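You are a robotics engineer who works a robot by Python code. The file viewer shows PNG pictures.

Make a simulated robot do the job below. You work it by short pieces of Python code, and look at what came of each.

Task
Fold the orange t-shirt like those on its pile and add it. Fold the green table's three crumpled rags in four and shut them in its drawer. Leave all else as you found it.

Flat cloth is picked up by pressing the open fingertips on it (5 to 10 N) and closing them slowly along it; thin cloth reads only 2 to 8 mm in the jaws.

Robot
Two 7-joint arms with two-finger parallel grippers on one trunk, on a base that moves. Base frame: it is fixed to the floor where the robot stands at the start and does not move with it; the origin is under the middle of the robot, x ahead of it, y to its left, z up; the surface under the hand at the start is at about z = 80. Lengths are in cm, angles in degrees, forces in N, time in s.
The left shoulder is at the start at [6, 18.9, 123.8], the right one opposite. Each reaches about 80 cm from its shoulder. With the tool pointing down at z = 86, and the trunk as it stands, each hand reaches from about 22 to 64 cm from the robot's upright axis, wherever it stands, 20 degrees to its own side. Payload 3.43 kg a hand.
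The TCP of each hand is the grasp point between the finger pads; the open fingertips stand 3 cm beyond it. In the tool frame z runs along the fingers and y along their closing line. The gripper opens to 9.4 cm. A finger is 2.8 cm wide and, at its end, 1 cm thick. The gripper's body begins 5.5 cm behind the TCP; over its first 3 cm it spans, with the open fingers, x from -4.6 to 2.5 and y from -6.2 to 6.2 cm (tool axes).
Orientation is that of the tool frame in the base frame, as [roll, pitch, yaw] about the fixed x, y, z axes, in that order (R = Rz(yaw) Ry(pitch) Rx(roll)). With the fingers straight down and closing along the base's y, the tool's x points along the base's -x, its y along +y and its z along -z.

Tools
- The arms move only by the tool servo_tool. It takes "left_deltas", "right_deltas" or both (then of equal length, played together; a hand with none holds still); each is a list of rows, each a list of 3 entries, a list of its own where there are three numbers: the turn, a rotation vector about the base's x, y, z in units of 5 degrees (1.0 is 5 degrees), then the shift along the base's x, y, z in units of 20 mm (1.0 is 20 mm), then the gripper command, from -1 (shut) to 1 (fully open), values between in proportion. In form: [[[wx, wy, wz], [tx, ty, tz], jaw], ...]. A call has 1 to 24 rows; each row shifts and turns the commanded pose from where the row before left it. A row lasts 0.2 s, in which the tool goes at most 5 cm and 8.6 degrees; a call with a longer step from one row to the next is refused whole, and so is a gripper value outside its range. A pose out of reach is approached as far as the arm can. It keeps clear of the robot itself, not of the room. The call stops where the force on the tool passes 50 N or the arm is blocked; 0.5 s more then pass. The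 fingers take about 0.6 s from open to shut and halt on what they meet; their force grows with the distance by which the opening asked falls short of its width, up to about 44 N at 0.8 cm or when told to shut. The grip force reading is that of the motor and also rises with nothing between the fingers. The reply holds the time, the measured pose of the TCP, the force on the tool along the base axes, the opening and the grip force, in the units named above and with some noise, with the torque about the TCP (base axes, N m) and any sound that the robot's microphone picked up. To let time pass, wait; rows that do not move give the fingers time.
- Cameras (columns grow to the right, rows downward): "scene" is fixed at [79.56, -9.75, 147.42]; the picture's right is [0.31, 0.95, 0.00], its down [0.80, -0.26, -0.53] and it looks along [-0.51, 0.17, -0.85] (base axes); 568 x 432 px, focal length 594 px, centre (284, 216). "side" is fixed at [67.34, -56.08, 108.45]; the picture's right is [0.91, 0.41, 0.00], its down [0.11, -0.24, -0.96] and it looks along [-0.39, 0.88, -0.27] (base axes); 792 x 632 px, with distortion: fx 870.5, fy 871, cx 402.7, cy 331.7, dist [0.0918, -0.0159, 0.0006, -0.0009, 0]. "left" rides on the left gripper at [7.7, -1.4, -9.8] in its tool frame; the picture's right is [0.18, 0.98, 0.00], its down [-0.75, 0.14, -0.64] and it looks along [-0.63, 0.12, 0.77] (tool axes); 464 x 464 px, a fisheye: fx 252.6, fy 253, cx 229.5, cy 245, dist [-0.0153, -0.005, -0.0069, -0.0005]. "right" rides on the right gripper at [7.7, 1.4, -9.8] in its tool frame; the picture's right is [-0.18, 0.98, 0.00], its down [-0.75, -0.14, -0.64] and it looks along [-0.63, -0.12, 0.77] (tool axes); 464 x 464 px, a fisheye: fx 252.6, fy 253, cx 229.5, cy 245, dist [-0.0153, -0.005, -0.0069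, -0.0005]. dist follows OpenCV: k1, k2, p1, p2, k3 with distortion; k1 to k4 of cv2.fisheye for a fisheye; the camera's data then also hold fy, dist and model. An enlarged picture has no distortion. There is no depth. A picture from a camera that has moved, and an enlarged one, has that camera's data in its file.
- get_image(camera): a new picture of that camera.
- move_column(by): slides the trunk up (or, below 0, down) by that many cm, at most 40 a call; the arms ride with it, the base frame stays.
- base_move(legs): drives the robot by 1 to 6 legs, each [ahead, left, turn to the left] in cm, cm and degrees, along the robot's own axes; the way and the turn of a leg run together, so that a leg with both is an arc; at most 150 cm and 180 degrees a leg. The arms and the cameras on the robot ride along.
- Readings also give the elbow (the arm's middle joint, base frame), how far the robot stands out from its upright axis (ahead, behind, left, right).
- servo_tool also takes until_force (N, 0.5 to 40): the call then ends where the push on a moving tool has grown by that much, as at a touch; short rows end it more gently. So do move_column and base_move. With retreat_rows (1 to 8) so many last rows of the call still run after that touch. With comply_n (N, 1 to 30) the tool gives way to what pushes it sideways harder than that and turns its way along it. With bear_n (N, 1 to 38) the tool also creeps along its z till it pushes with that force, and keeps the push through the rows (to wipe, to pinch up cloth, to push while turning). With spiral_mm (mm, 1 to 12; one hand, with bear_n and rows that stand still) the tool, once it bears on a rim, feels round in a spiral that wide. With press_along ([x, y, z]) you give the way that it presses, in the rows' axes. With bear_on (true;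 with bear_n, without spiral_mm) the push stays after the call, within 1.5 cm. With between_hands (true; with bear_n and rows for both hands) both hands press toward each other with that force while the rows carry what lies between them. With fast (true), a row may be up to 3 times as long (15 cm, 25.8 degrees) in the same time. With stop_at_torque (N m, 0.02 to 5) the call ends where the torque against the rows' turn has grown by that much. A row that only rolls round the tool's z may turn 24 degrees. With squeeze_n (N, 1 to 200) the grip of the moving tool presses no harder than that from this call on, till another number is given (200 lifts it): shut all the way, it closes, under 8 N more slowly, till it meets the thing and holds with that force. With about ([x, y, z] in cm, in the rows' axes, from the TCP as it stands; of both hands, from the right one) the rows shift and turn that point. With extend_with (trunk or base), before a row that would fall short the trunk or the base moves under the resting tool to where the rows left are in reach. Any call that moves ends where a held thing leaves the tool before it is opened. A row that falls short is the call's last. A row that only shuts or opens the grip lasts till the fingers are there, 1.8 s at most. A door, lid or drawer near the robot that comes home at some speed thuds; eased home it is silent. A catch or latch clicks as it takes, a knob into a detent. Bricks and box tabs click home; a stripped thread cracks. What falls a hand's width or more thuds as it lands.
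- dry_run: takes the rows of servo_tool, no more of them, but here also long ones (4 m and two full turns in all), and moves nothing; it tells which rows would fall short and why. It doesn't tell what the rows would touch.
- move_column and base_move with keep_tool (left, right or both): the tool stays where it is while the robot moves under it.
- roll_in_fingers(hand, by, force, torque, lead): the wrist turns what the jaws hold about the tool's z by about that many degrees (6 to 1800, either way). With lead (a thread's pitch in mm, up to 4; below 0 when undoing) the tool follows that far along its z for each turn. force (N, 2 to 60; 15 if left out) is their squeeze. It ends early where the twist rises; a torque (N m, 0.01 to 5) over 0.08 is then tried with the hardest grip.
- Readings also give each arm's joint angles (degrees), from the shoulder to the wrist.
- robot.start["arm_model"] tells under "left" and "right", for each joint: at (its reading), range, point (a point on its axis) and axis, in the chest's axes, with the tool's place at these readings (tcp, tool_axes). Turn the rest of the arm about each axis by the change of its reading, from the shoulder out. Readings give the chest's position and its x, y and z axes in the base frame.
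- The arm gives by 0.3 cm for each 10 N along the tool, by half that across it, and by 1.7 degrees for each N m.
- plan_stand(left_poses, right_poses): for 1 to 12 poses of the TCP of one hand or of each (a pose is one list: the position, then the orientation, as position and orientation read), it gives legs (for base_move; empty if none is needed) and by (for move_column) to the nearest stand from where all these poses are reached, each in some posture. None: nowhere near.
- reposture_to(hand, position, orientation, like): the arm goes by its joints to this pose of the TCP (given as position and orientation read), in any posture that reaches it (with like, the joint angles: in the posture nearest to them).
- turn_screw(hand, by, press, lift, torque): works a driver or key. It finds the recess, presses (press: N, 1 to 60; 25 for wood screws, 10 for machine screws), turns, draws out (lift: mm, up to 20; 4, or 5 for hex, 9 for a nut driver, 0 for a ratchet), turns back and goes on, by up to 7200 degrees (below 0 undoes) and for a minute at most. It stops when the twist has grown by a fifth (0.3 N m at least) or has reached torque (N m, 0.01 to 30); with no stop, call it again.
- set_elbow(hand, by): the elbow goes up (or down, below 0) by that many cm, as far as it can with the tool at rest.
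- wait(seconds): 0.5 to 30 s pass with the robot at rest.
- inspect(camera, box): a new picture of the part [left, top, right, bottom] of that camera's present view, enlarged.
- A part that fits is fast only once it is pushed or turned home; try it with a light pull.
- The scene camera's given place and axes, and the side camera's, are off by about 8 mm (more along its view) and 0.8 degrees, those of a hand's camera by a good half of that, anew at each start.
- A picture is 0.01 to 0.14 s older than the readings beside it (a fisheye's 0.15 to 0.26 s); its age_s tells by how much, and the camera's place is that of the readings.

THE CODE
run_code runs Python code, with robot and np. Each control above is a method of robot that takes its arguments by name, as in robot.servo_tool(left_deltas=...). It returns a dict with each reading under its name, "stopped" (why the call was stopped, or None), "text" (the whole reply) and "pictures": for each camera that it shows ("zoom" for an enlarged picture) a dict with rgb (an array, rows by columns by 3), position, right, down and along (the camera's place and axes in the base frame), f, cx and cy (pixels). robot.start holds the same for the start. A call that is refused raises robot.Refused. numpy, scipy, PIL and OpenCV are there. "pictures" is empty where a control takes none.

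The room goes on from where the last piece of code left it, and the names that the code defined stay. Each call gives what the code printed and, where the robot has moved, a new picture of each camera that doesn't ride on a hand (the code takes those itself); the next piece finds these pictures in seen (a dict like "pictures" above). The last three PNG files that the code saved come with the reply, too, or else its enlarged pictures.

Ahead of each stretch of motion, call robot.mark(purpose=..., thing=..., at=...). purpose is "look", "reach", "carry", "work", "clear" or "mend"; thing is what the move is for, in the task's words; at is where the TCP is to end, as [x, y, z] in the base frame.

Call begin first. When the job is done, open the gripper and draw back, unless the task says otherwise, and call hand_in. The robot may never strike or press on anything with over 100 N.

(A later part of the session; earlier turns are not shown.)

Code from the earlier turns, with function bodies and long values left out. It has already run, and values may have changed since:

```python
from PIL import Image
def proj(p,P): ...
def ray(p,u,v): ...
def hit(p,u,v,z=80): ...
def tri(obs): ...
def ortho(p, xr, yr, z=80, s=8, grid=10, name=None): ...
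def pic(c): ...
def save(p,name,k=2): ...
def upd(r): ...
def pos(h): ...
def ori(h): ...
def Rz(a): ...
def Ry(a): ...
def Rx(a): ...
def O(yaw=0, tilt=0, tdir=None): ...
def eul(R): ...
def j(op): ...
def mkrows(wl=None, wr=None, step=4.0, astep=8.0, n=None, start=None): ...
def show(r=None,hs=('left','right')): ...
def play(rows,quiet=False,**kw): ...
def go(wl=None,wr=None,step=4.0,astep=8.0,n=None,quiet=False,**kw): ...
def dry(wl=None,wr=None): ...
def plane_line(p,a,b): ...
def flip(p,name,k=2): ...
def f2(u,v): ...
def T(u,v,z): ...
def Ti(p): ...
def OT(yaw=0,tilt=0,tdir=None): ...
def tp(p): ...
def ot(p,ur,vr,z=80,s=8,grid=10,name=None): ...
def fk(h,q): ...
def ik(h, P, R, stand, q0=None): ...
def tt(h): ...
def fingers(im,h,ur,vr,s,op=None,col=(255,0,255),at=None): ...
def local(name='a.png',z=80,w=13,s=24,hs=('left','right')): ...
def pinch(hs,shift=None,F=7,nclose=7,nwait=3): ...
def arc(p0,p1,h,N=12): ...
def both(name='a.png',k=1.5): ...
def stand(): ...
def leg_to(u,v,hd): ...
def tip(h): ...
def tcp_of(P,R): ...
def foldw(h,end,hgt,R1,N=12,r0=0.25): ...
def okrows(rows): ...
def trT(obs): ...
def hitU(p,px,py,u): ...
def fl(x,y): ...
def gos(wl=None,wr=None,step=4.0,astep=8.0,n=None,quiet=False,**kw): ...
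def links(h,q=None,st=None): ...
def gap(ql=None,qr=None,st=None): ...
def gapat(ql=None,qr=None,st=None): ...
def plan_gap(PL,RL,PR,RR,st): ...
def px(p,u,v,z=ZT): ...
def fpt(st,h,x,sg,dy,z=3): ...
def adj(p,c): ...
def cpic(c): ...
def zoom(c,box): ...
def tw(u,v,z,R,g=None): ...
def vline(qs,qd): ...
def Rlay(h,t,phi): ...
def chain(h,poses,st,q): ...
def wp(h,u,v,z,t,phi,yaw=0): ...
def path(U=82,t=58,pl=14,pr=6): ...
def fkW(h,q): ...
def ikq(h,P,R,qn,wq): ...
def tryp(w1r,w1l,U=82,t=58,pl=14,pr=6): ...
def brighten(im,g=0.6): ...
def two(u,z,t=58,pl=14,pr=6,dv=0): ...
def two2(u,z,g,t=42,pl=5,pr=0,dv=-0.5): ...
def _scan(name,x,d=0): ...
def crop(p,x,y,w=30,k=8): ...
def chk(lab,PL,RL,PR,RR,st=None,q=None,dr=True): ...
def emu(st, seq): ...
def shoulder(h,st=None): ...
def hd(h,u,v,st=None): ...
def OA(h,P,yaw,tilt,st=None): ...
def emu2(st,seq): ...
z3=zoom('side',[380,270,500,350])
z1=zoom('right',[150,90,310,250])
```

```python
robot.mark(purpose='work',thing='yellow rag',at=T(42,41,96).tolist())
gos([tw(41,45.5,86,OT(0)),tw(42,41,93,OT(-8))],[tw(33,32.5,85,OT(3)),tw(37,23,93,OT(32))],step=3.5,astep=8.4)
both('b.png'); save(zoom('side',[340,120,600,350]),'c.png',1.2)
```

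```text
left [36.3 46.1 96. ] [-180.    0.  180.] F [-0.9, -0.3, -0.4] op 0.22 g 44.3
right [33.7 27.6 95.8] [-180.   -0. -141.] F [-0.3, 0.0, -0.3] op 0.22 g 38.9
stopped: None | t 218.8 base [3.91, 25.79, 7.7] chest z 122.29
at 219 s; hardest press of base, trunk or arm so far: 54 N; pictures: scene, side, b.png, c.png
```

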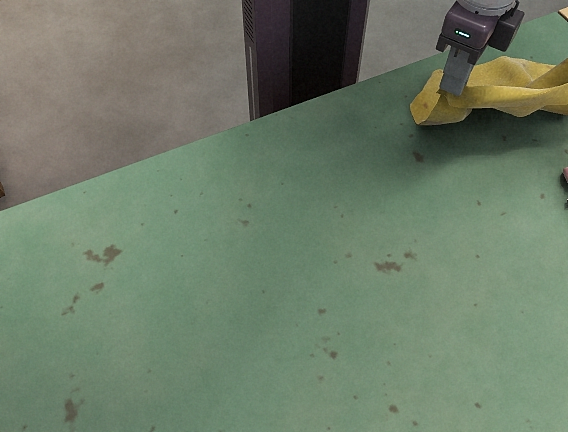

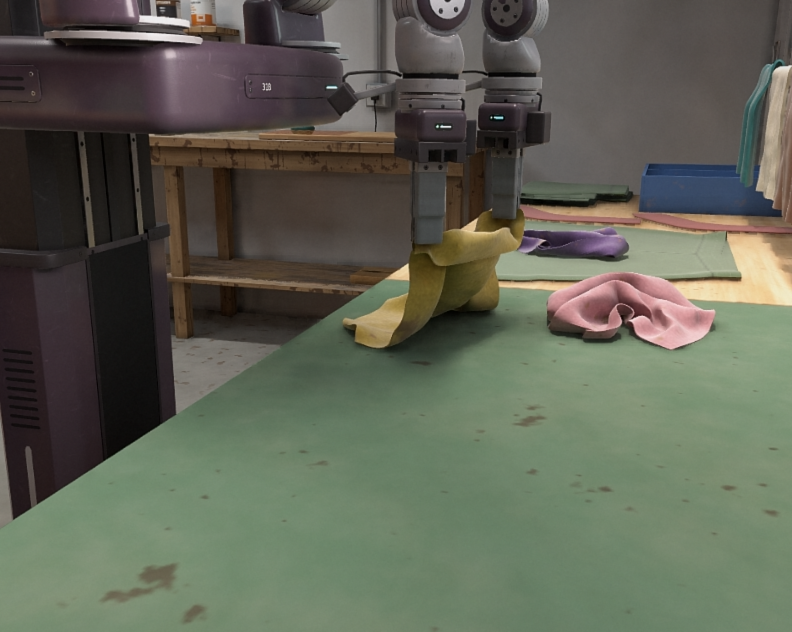

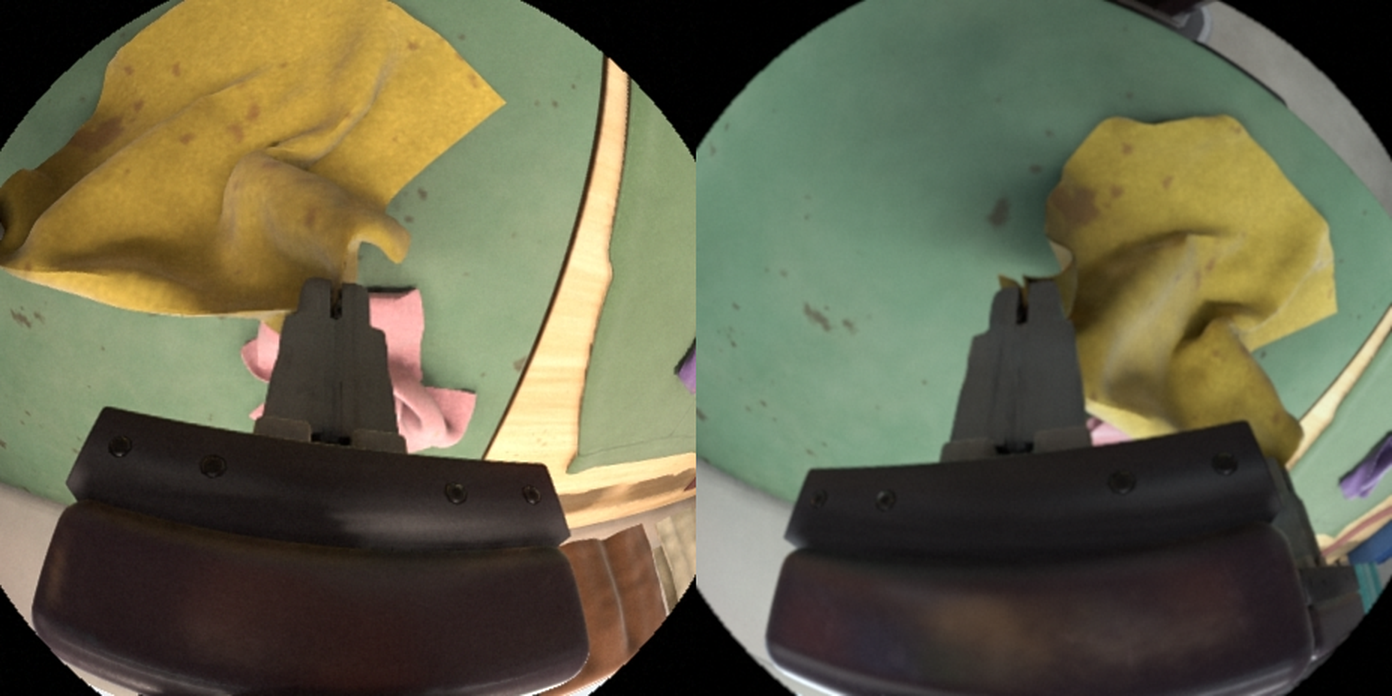

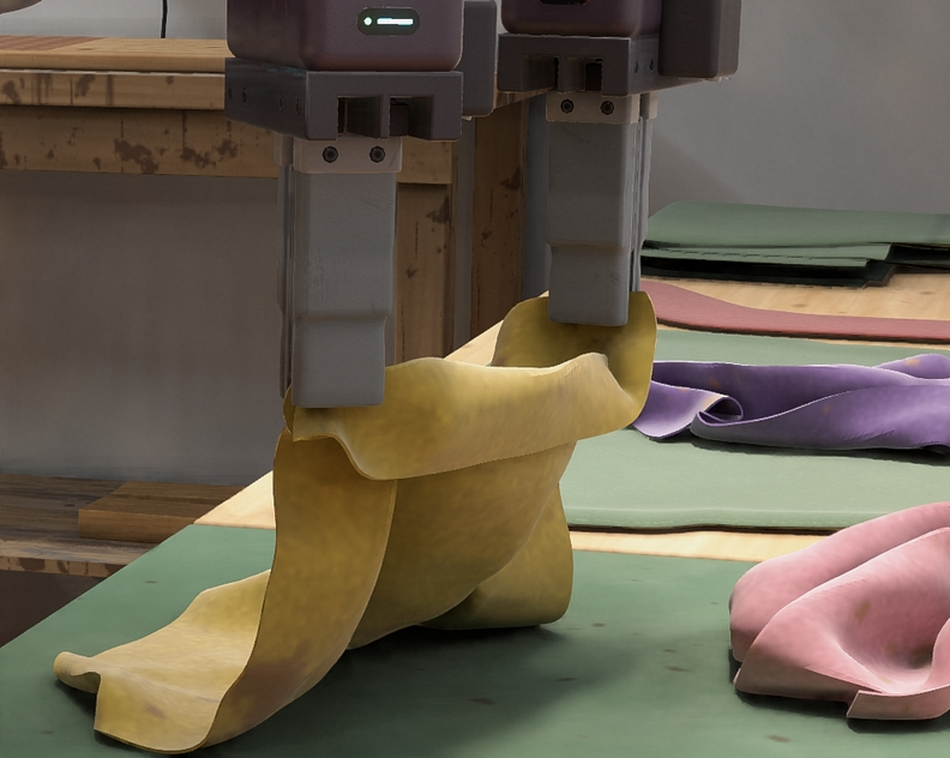

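```python
robot.mark(purpose='work',thing='yellow rag',at=T(40,22.5,114).tolist())
gos([tw(41.5,34,104,OT(-14)),tw(40,22.3,111,OT(-20))],[tw(39,12.5,104,OT(58)),tw(40,-0.5,111,OT(85))],step=4,astep=8.4)
both('b.png'); save(zoom('side',[300,0,700,450]),'c.png',1.2)
```

```text
left [ 36.8  26.8 114.2] [-180.    0.  167.] F [0.4, -7.7, 0.6] op 0.26 g 43.8
right [ 39.7   4.6 113.9] [179.   0. -87.] F [-2.1, 7.4, -1.0] op 0.22 g 39.7
stopped: None | t 221.2 base [3.91, 25.79, 7.7] chest z 122.99
at 222 s; hardest press of base, trunk or arm so far: 54 N; pictures: scene, side, b.png, c.png
```

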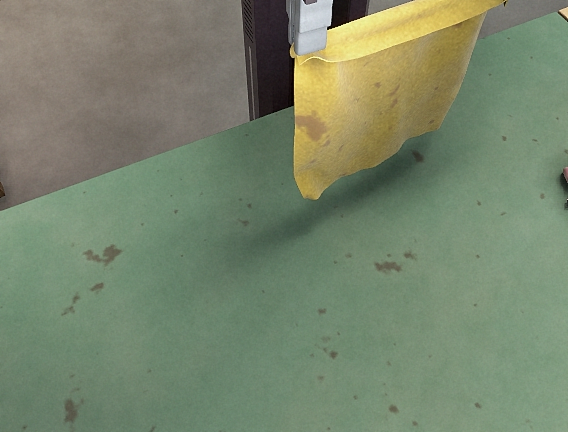

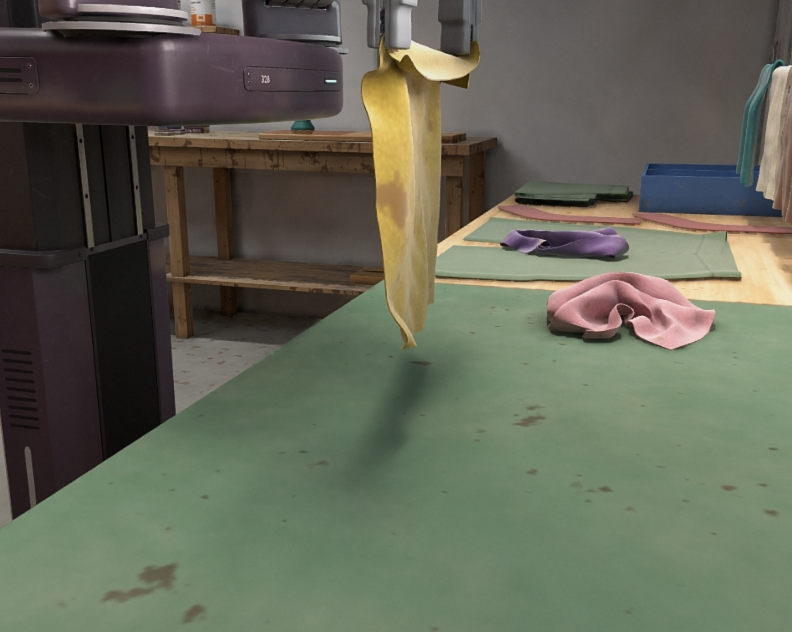

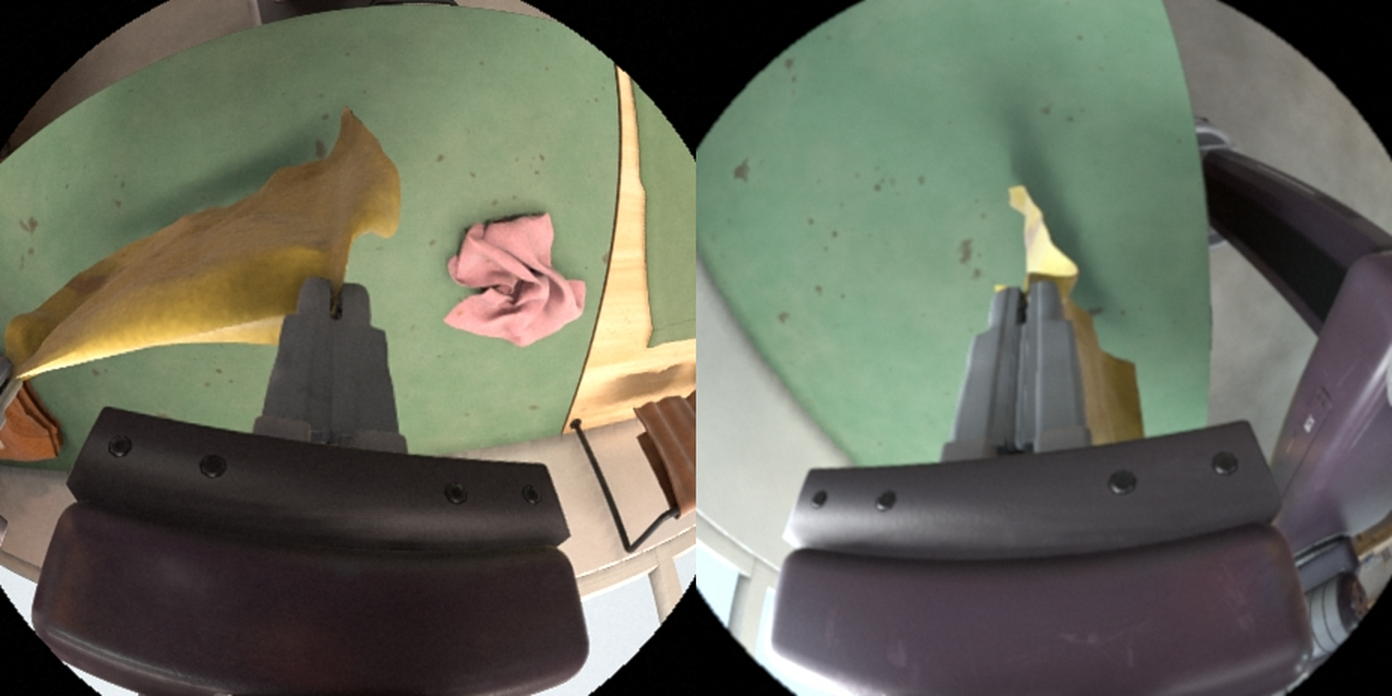

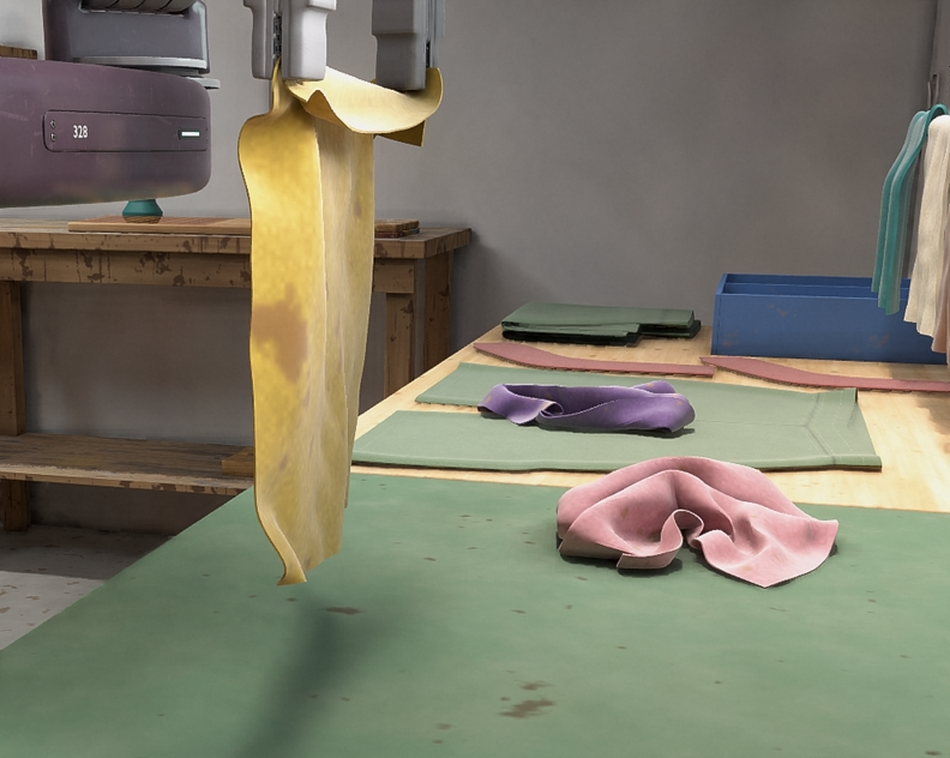

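```python
zs=zoom('scene',[270,0,530,210]); save(zs,'a.png',2)
zd=zoom('side',[340,270,480,370]); save(zd,'b.png',1.2)
ze=zoom('side',[350,20,500,120]); save(ze,'c.png',1.2)
```

```text
at 224 s; hardest press of base, trunk or arm so far: 54 N; pictures: a.png, b.png, c.png
```

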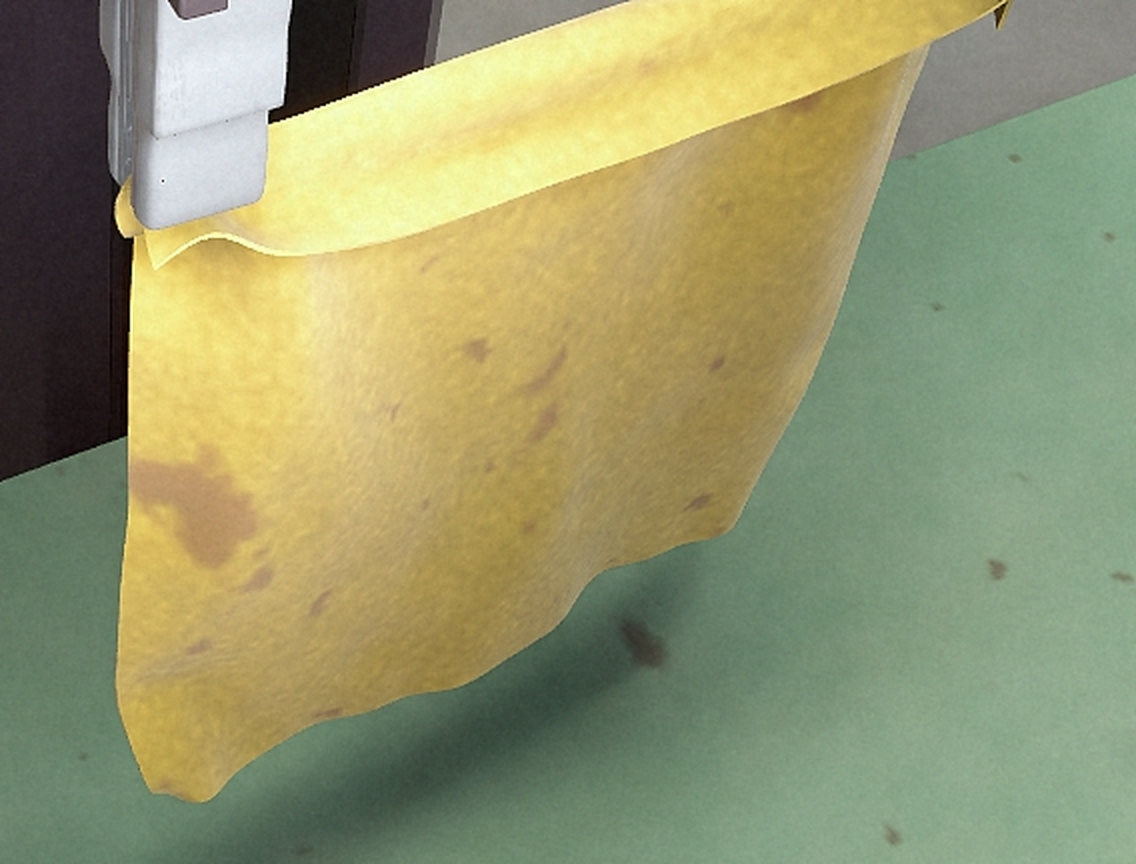

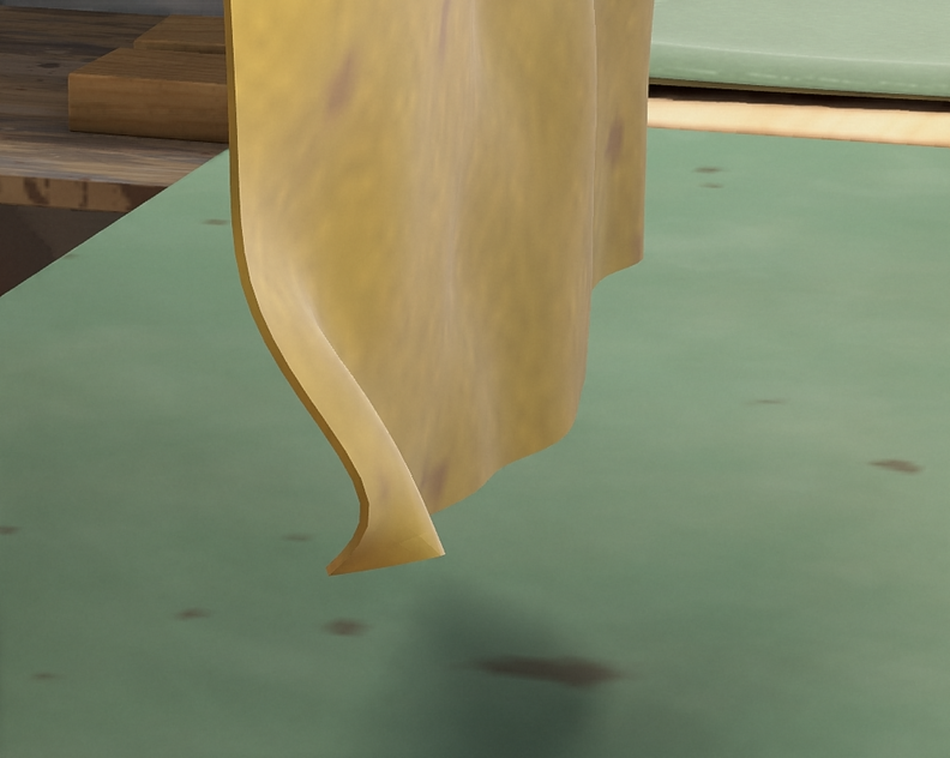

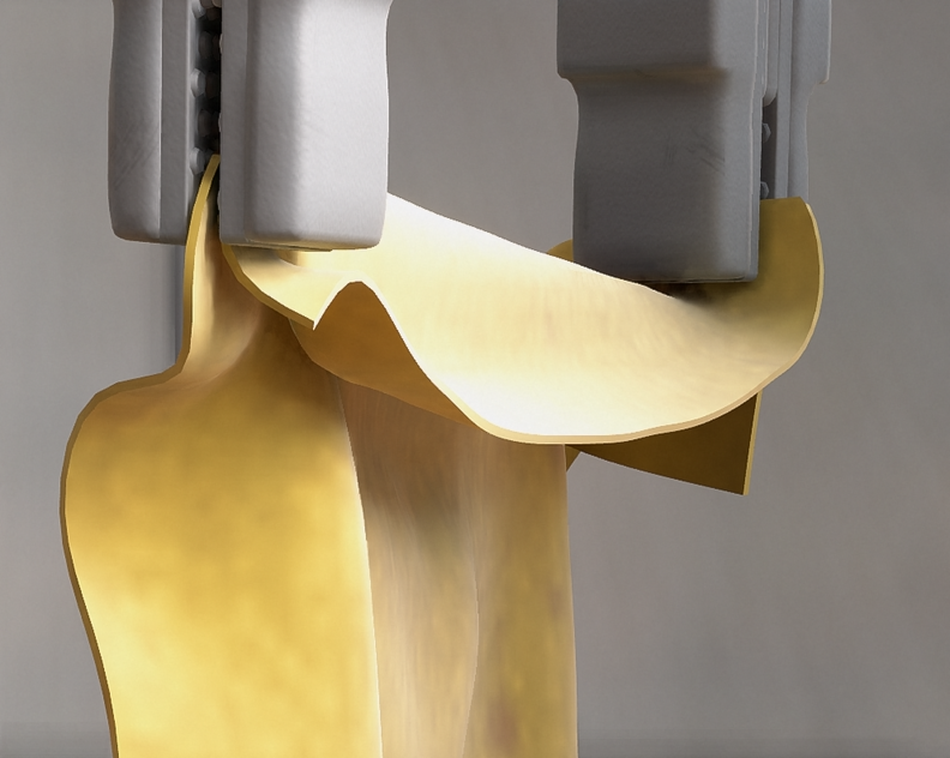

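```python
print(trT([(zs,150/2,792/2),(zd,329/1.2,572/1.2)]),trT([(zs,156/2,268/2),(ze,315/1.2,326/1.2)]))
vL,vR=21.7,-0.2; RL,RR=OT(-22),OT(88)
robot.mark(purpose='work',thing='yellow rag',at=T(34,vL,93).tolist())
path=[(47,110.5),(54,109.3),(56,108),(55,106.5),(52,104),(45,98.2),(38,92.6),(34,90)]
gos([tw(u,vL,z,RL) for u,z in path],[tw(u,vR,z,RR) for u,z in path],step=3.0)
both('b.png'); save(zoom('side',[300,150,700,480]),'c.png',1.2)
Image.fromarray(ot(cpic('scene'),(25,65),(-12,36),z=80.4,s=20,grid=2)).save('a.png')
```

```text
(array([40.1, -1. , 87.9]), array([0.02, 0.02])) (array([ 41.1,  -1.4, 110. ]), array([0.02, 0.02]))
left [30.9 26.1 92.9] [-180.   -0.  166.] F [0.1, -4.7, 0.0] op 0.26 g 44.0
right [33.8  4.3 93. ] [-180.   -0.  -85.] F [-1.3, 4.8, -0.5] op 0.22 g 39.4
stopped: None | t 228.7 base [3.91, 25.79, 7.7] chest z 122.97
at 229 s; hardest press of base, trunk or arm so far: 54 N; pictures: scene, side, b.png, c.png, a.png
```

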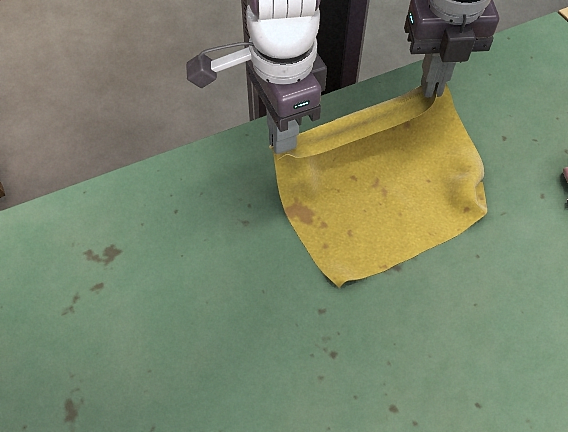

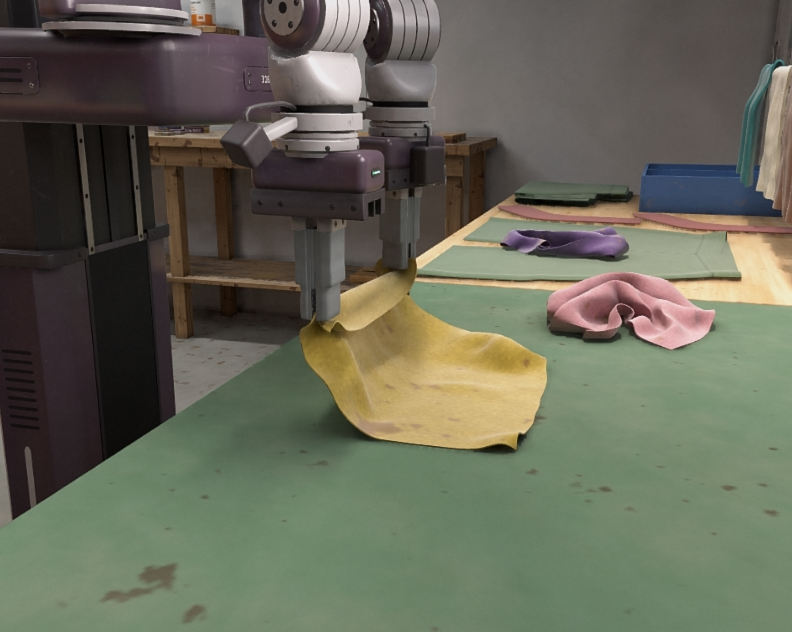

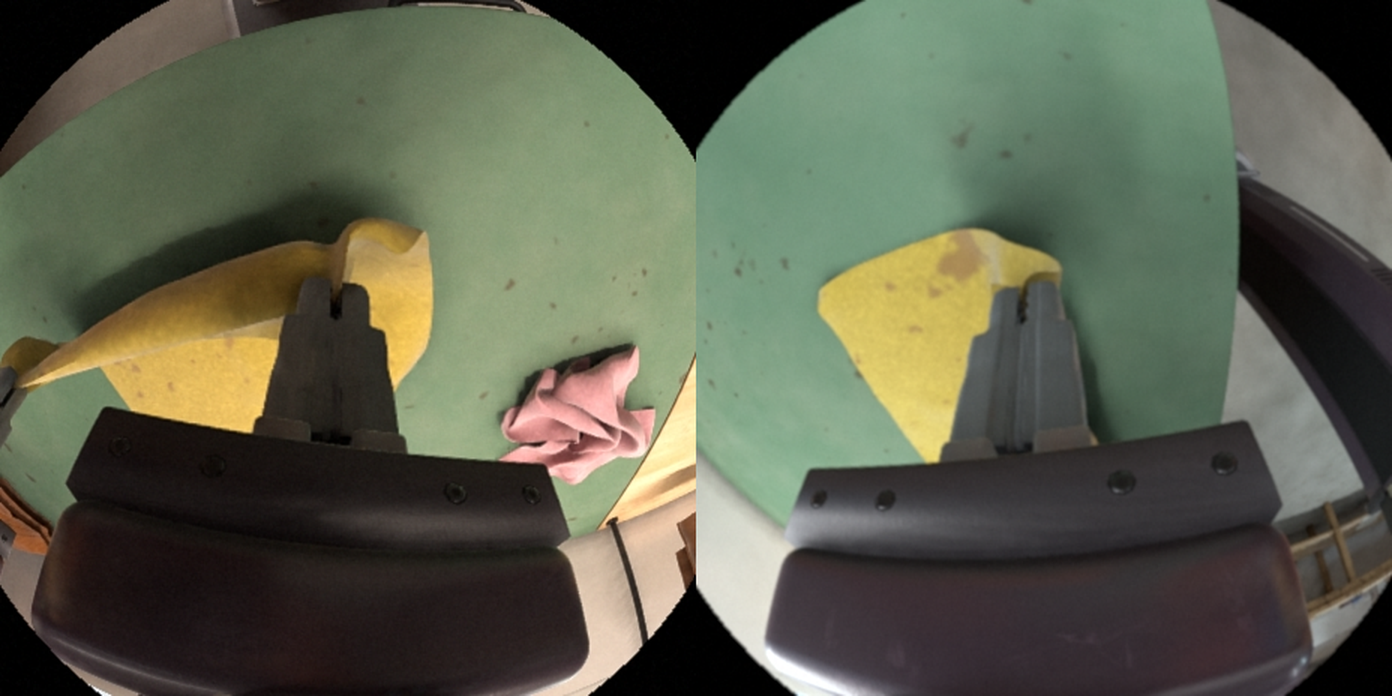

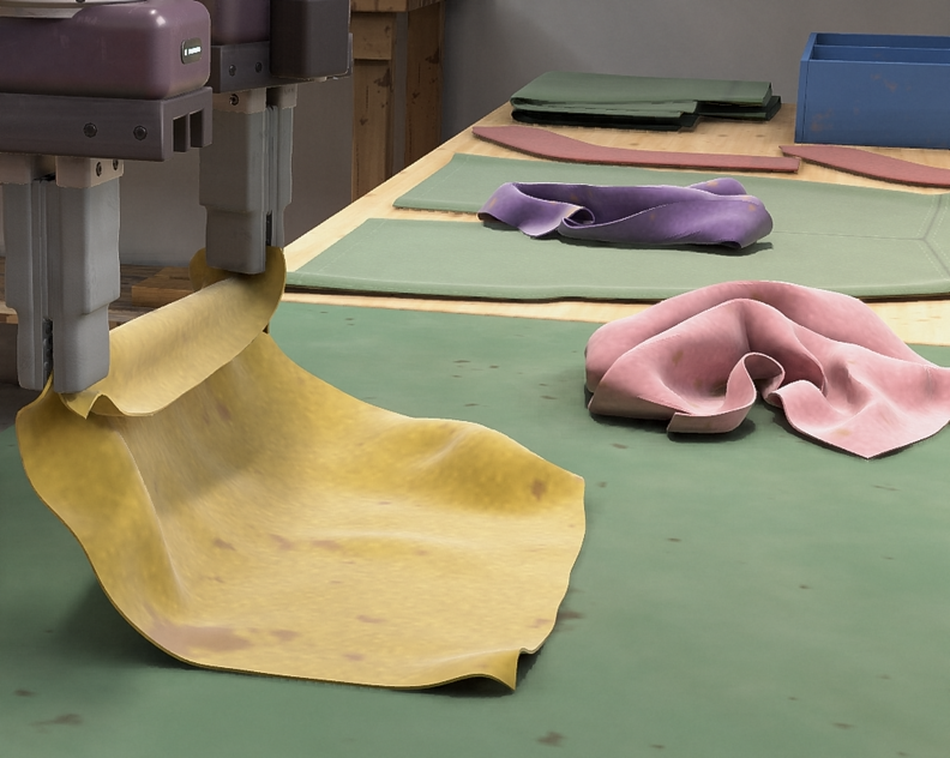

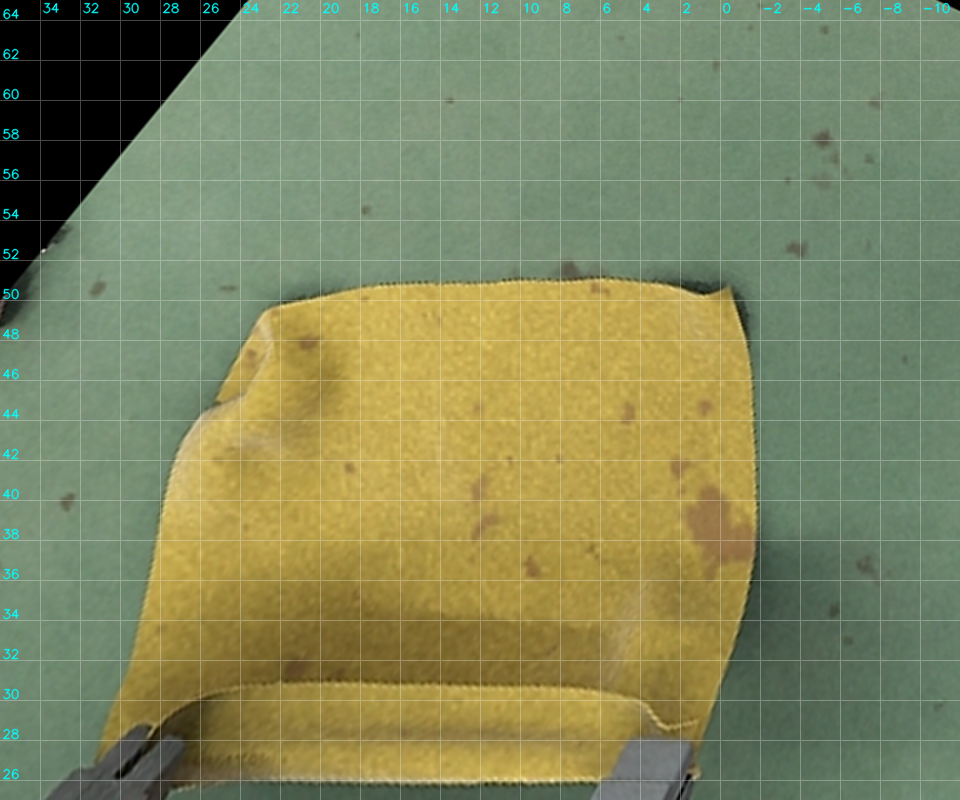

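```python
robot.mark(purpose='mend',thing='yellow rag',at=T(55,24,110).tolist())
gos([tw(43,22.6,99,OT(-42)),tw(55,24.3,107.3,OT(-62))],[tw(43,1.2,99,RR),tw(55,3.0,107.3,RR)],step=3.5)
both('b.png'); save(zoom('side',[420,40,790,480]),'c.png',1.2)
```

```text
left [ 51.4  31.5 110.3] [180.   0. 125.] F [0.3, -3.5, 0.3] op 0.26 g 43.9
right [ 54.2  10.1 110.3] [-180.    0.  -84.] F [-1.1, 3.7, -0.6] op 0.22 g 38.9
stopped: None | t 230.9 base [3.91, 25.79, 7.7] chest z 123.18
at 232 s; hardest press of base, trunk or arm so far: 54 N; pictures: scene, side, b.png, c.png
```

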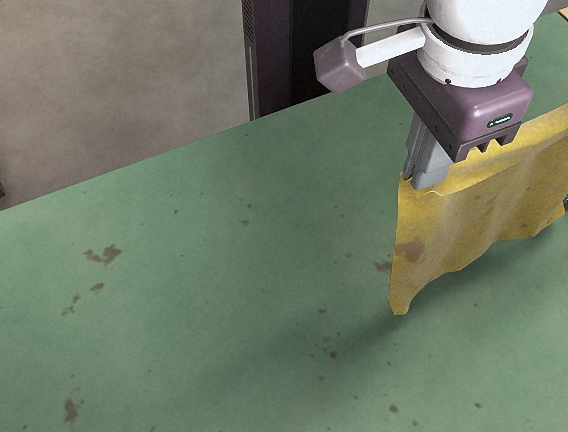

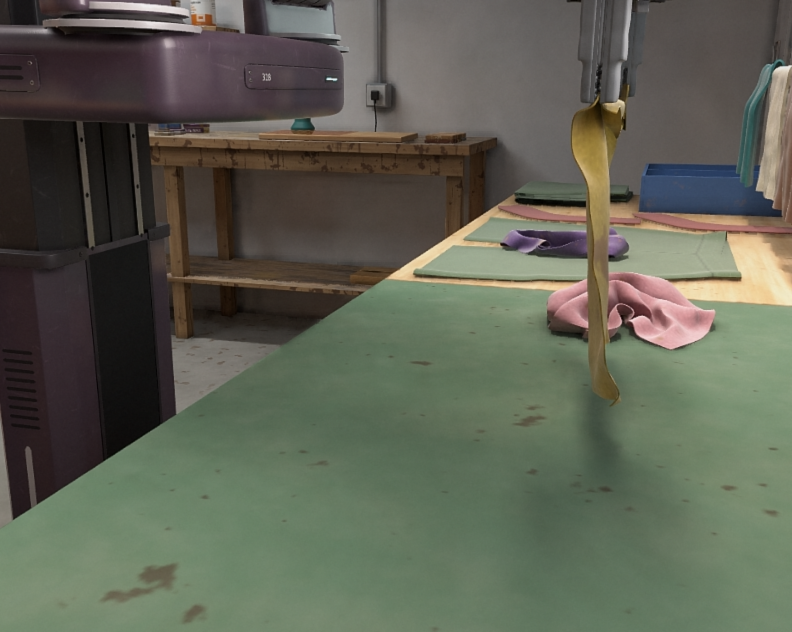

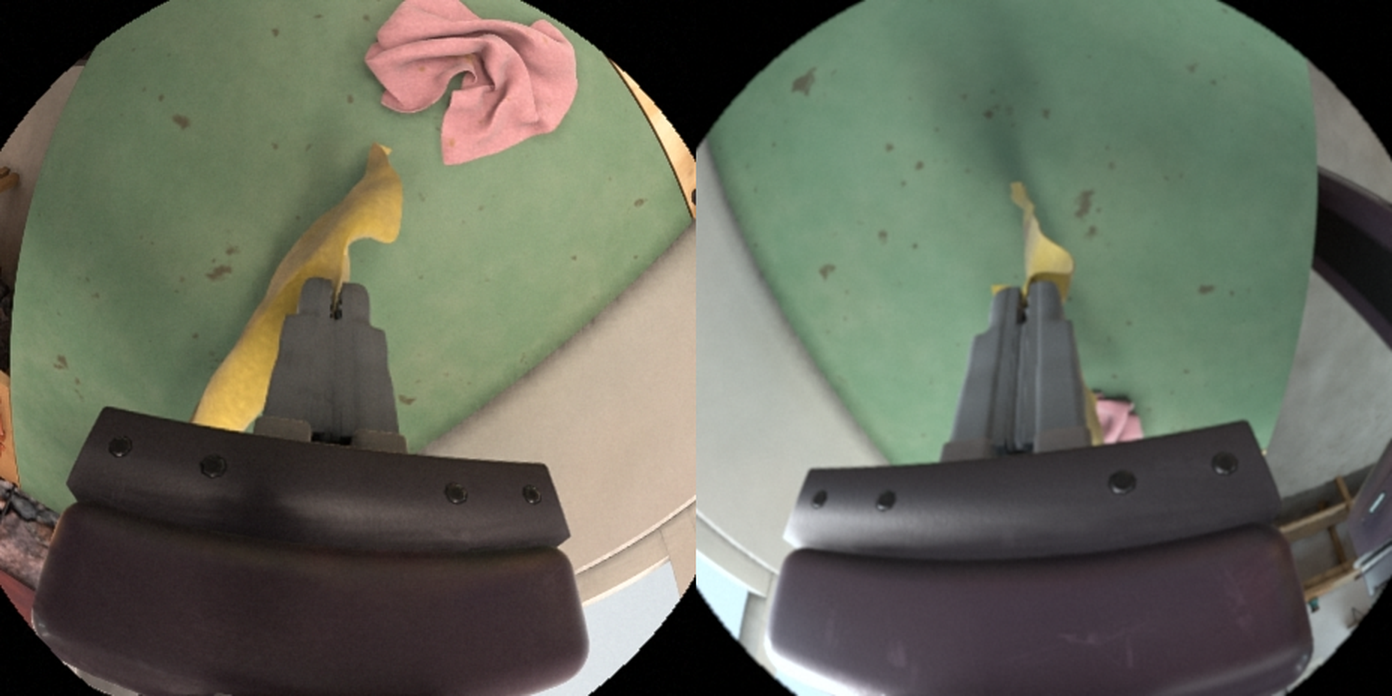

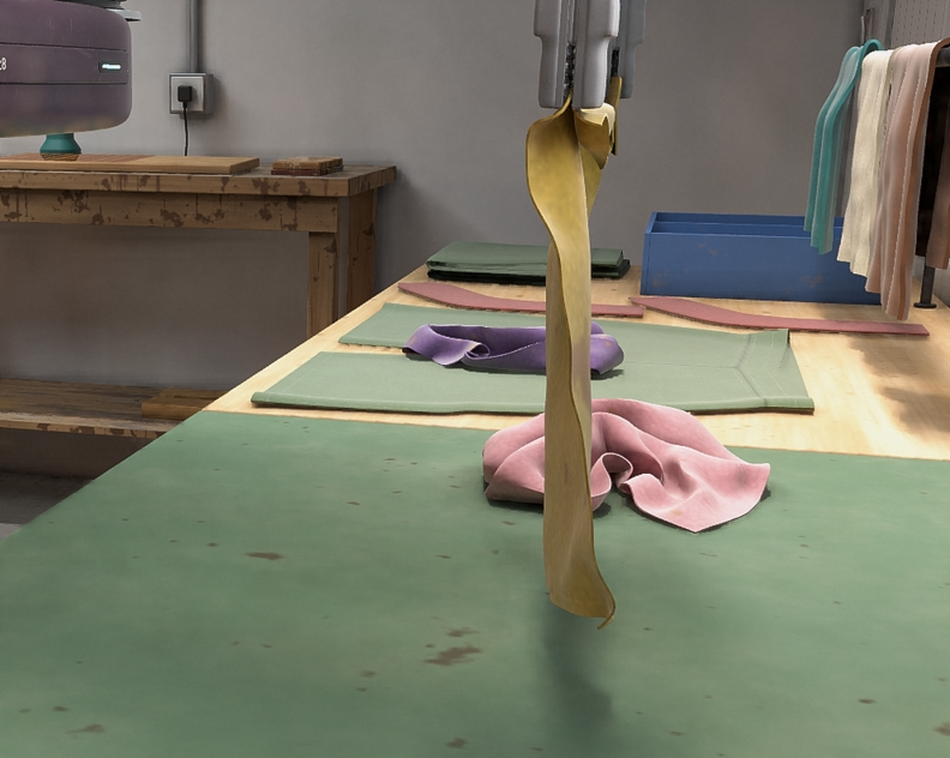

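```python
robot.mark(purpose='work',thing='yellow rag',at=T(34,21,93).tolist())
path=[(55.5,2.5,105.8),(53,1.0,103.5),(49,-0.2,100.8),(42,-0.2,95.7),(34,-0.2,90.5)]
gos([tw(u,v+21.2,z,OT(-62)) for u,v,z in path],[tw(u,v,z,RR) for u,v,z in path],step=3.0)
both('b.png'); save(zoom('side',[260,200,600,480]),'c.png',1.2)
Image.fromarray(ot(cpic('scene'),(25,65),(-12,36),z=80.4,s=20,grid=2)).save('a.png')
```

```text
left [30.9 25.2 93.5] [-180.   -0.  126.] F [-0.8, -1.7, 0.2] op 0.22 g 43.9
right [33.6  4.3 93.5] [-180.    0.  -85.] F [-0.3, 1.7, -0.4] op 0.22 g 39.8
stopped: None | t 234.8 base [3.91, 25.79, 7.7] chest z 122.59
at 235 s; hardest press of base, trunk or arm so far: 54 N; pictures: scene, side, b.png, c.png, a.png
```

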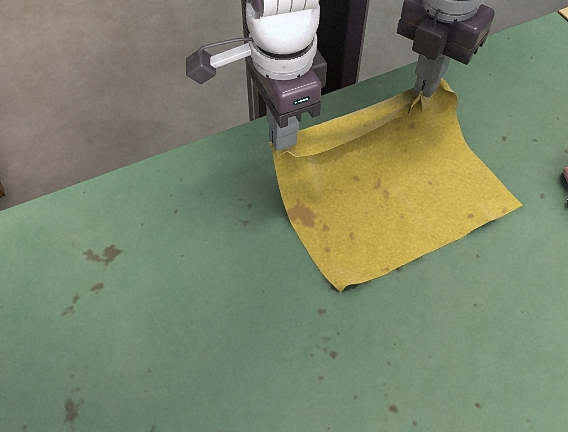

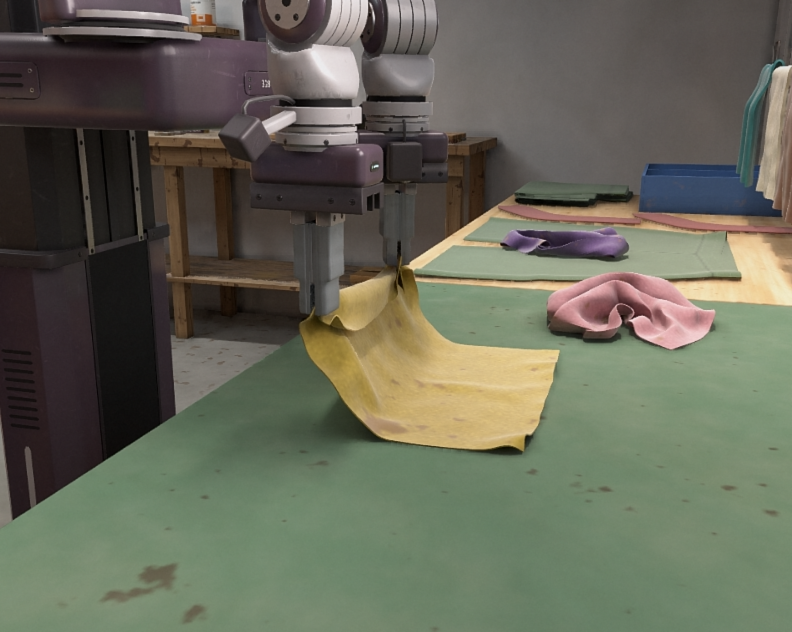

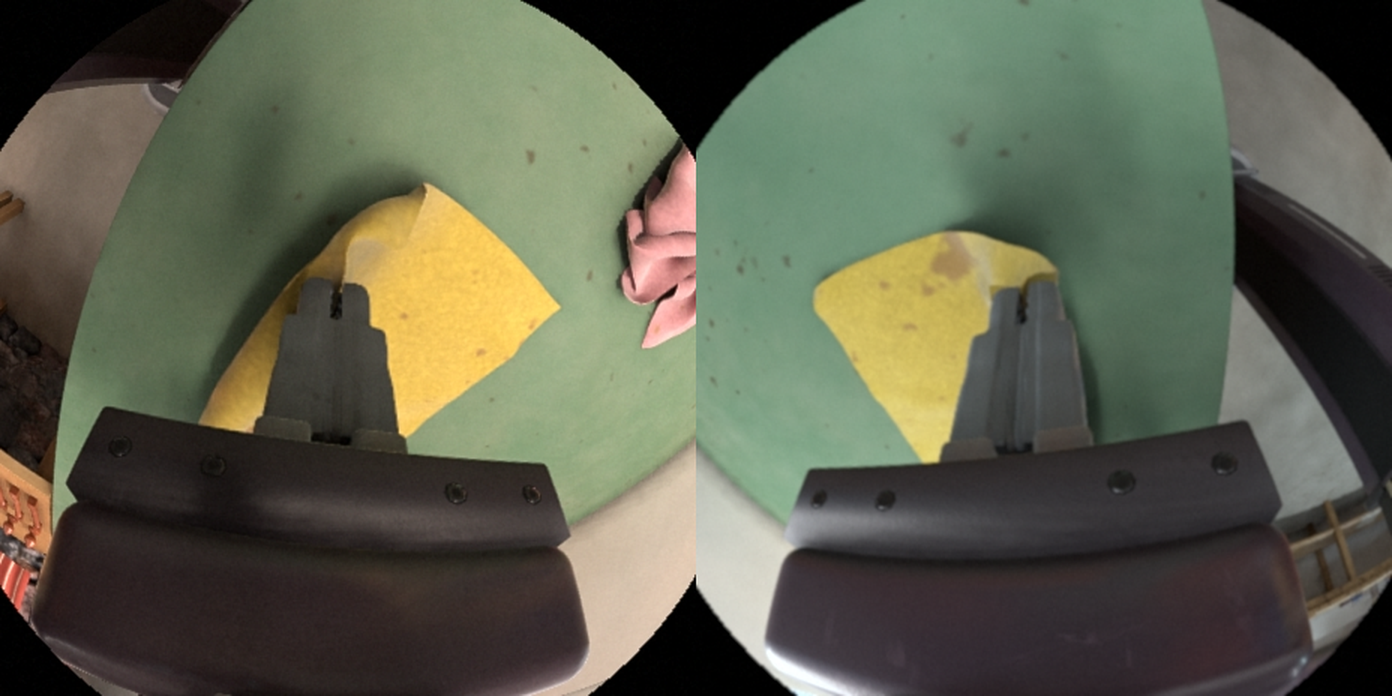

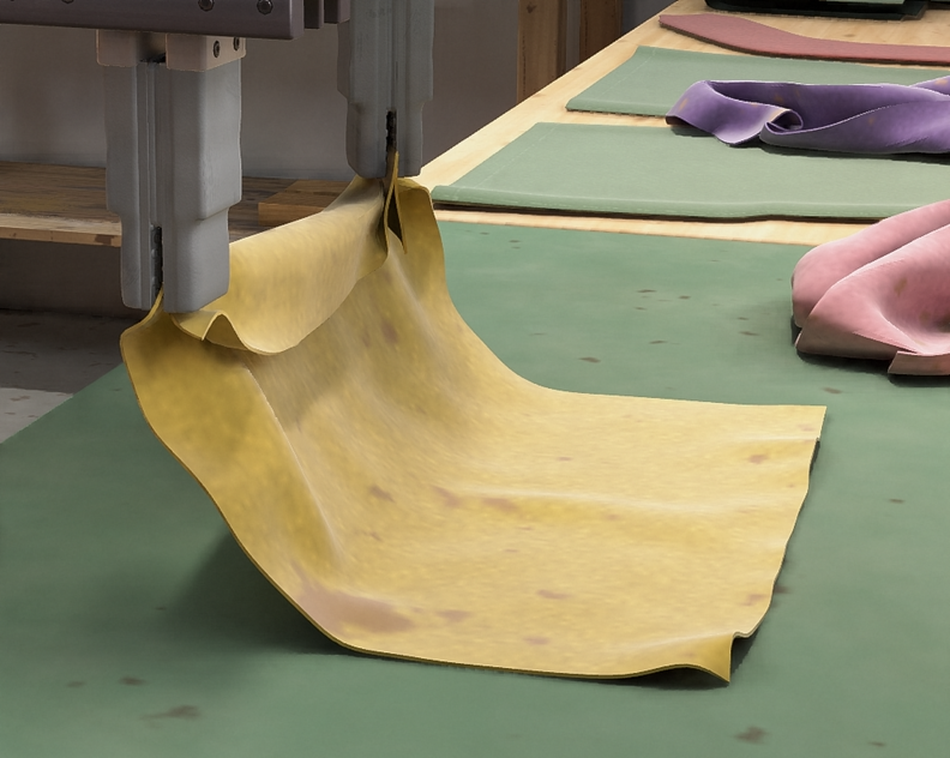

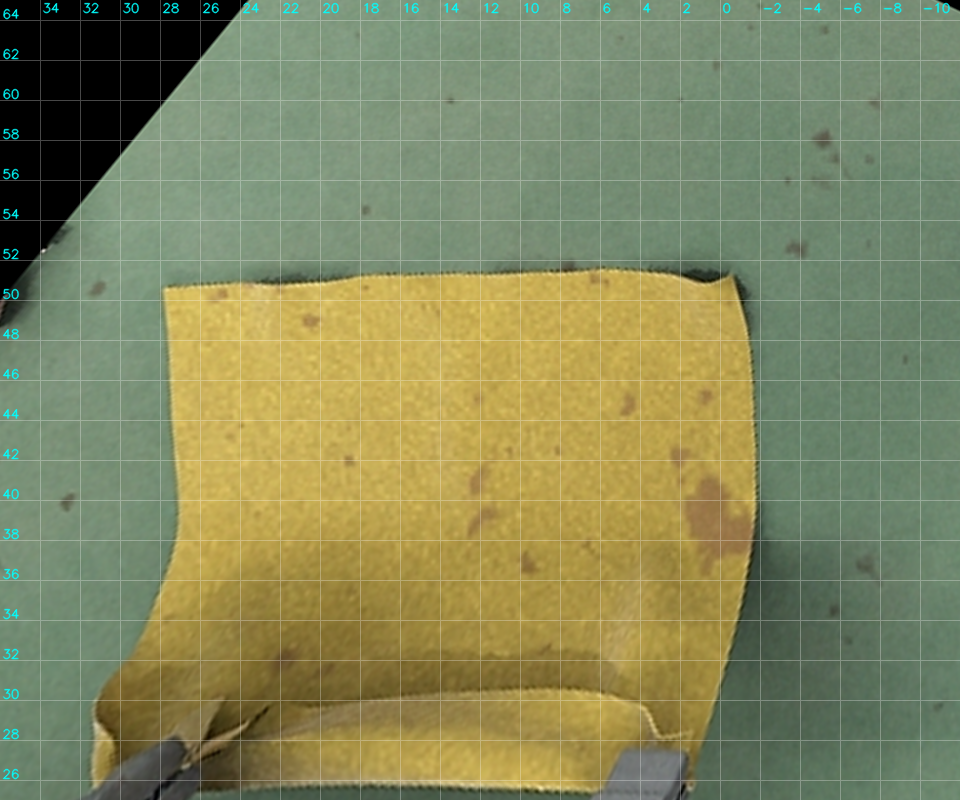

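```python
robot.mark(purpose='work',thing='yellow rag',at=T(48.2,21.9,84.6).tolist())
pR=[(37.5,90.5),(41,89.2),(44,86.8),(46.2,84),(47.3,81.7)]
gos([tw(u+0.8*(k+1)/5,21.1+0.8*(k+1)/5,z,OT(-62+37*min(1,(k+1)/4))) for k,(u,z) in enumerate(pR)],[tw(u,-0.2+0.4*(k+1)/5,z,RR) for k,(u,z) in enumerate(pR)],step=2.2)
both('b.png'); save(zoom('side',[300,260,620,480]),'c.png',1.2)
Image.fromarray(ot(cpic('scene'),(25,65),(-12,36),z=80.6,s=20,grid=2)).save('a.png')
```

```text
left [44.8 28.  84.7] [-180.   -0.  162.] F [-0.9, -2.2, 0.8] op 0.26 g 43.6
right [47.   6.4 84.8] [180.   0. -84.] F [-1.0, 1.8, 0.7] op 0.22 g 39.1
stopped: None | t 237.3 base [3.91, 25.79, 7.7] chest z 123.13
at 237 s; hardest press of base, trunk or arm so far: 54 N; pictures: scene, side, b.png, c.png, a.png
```

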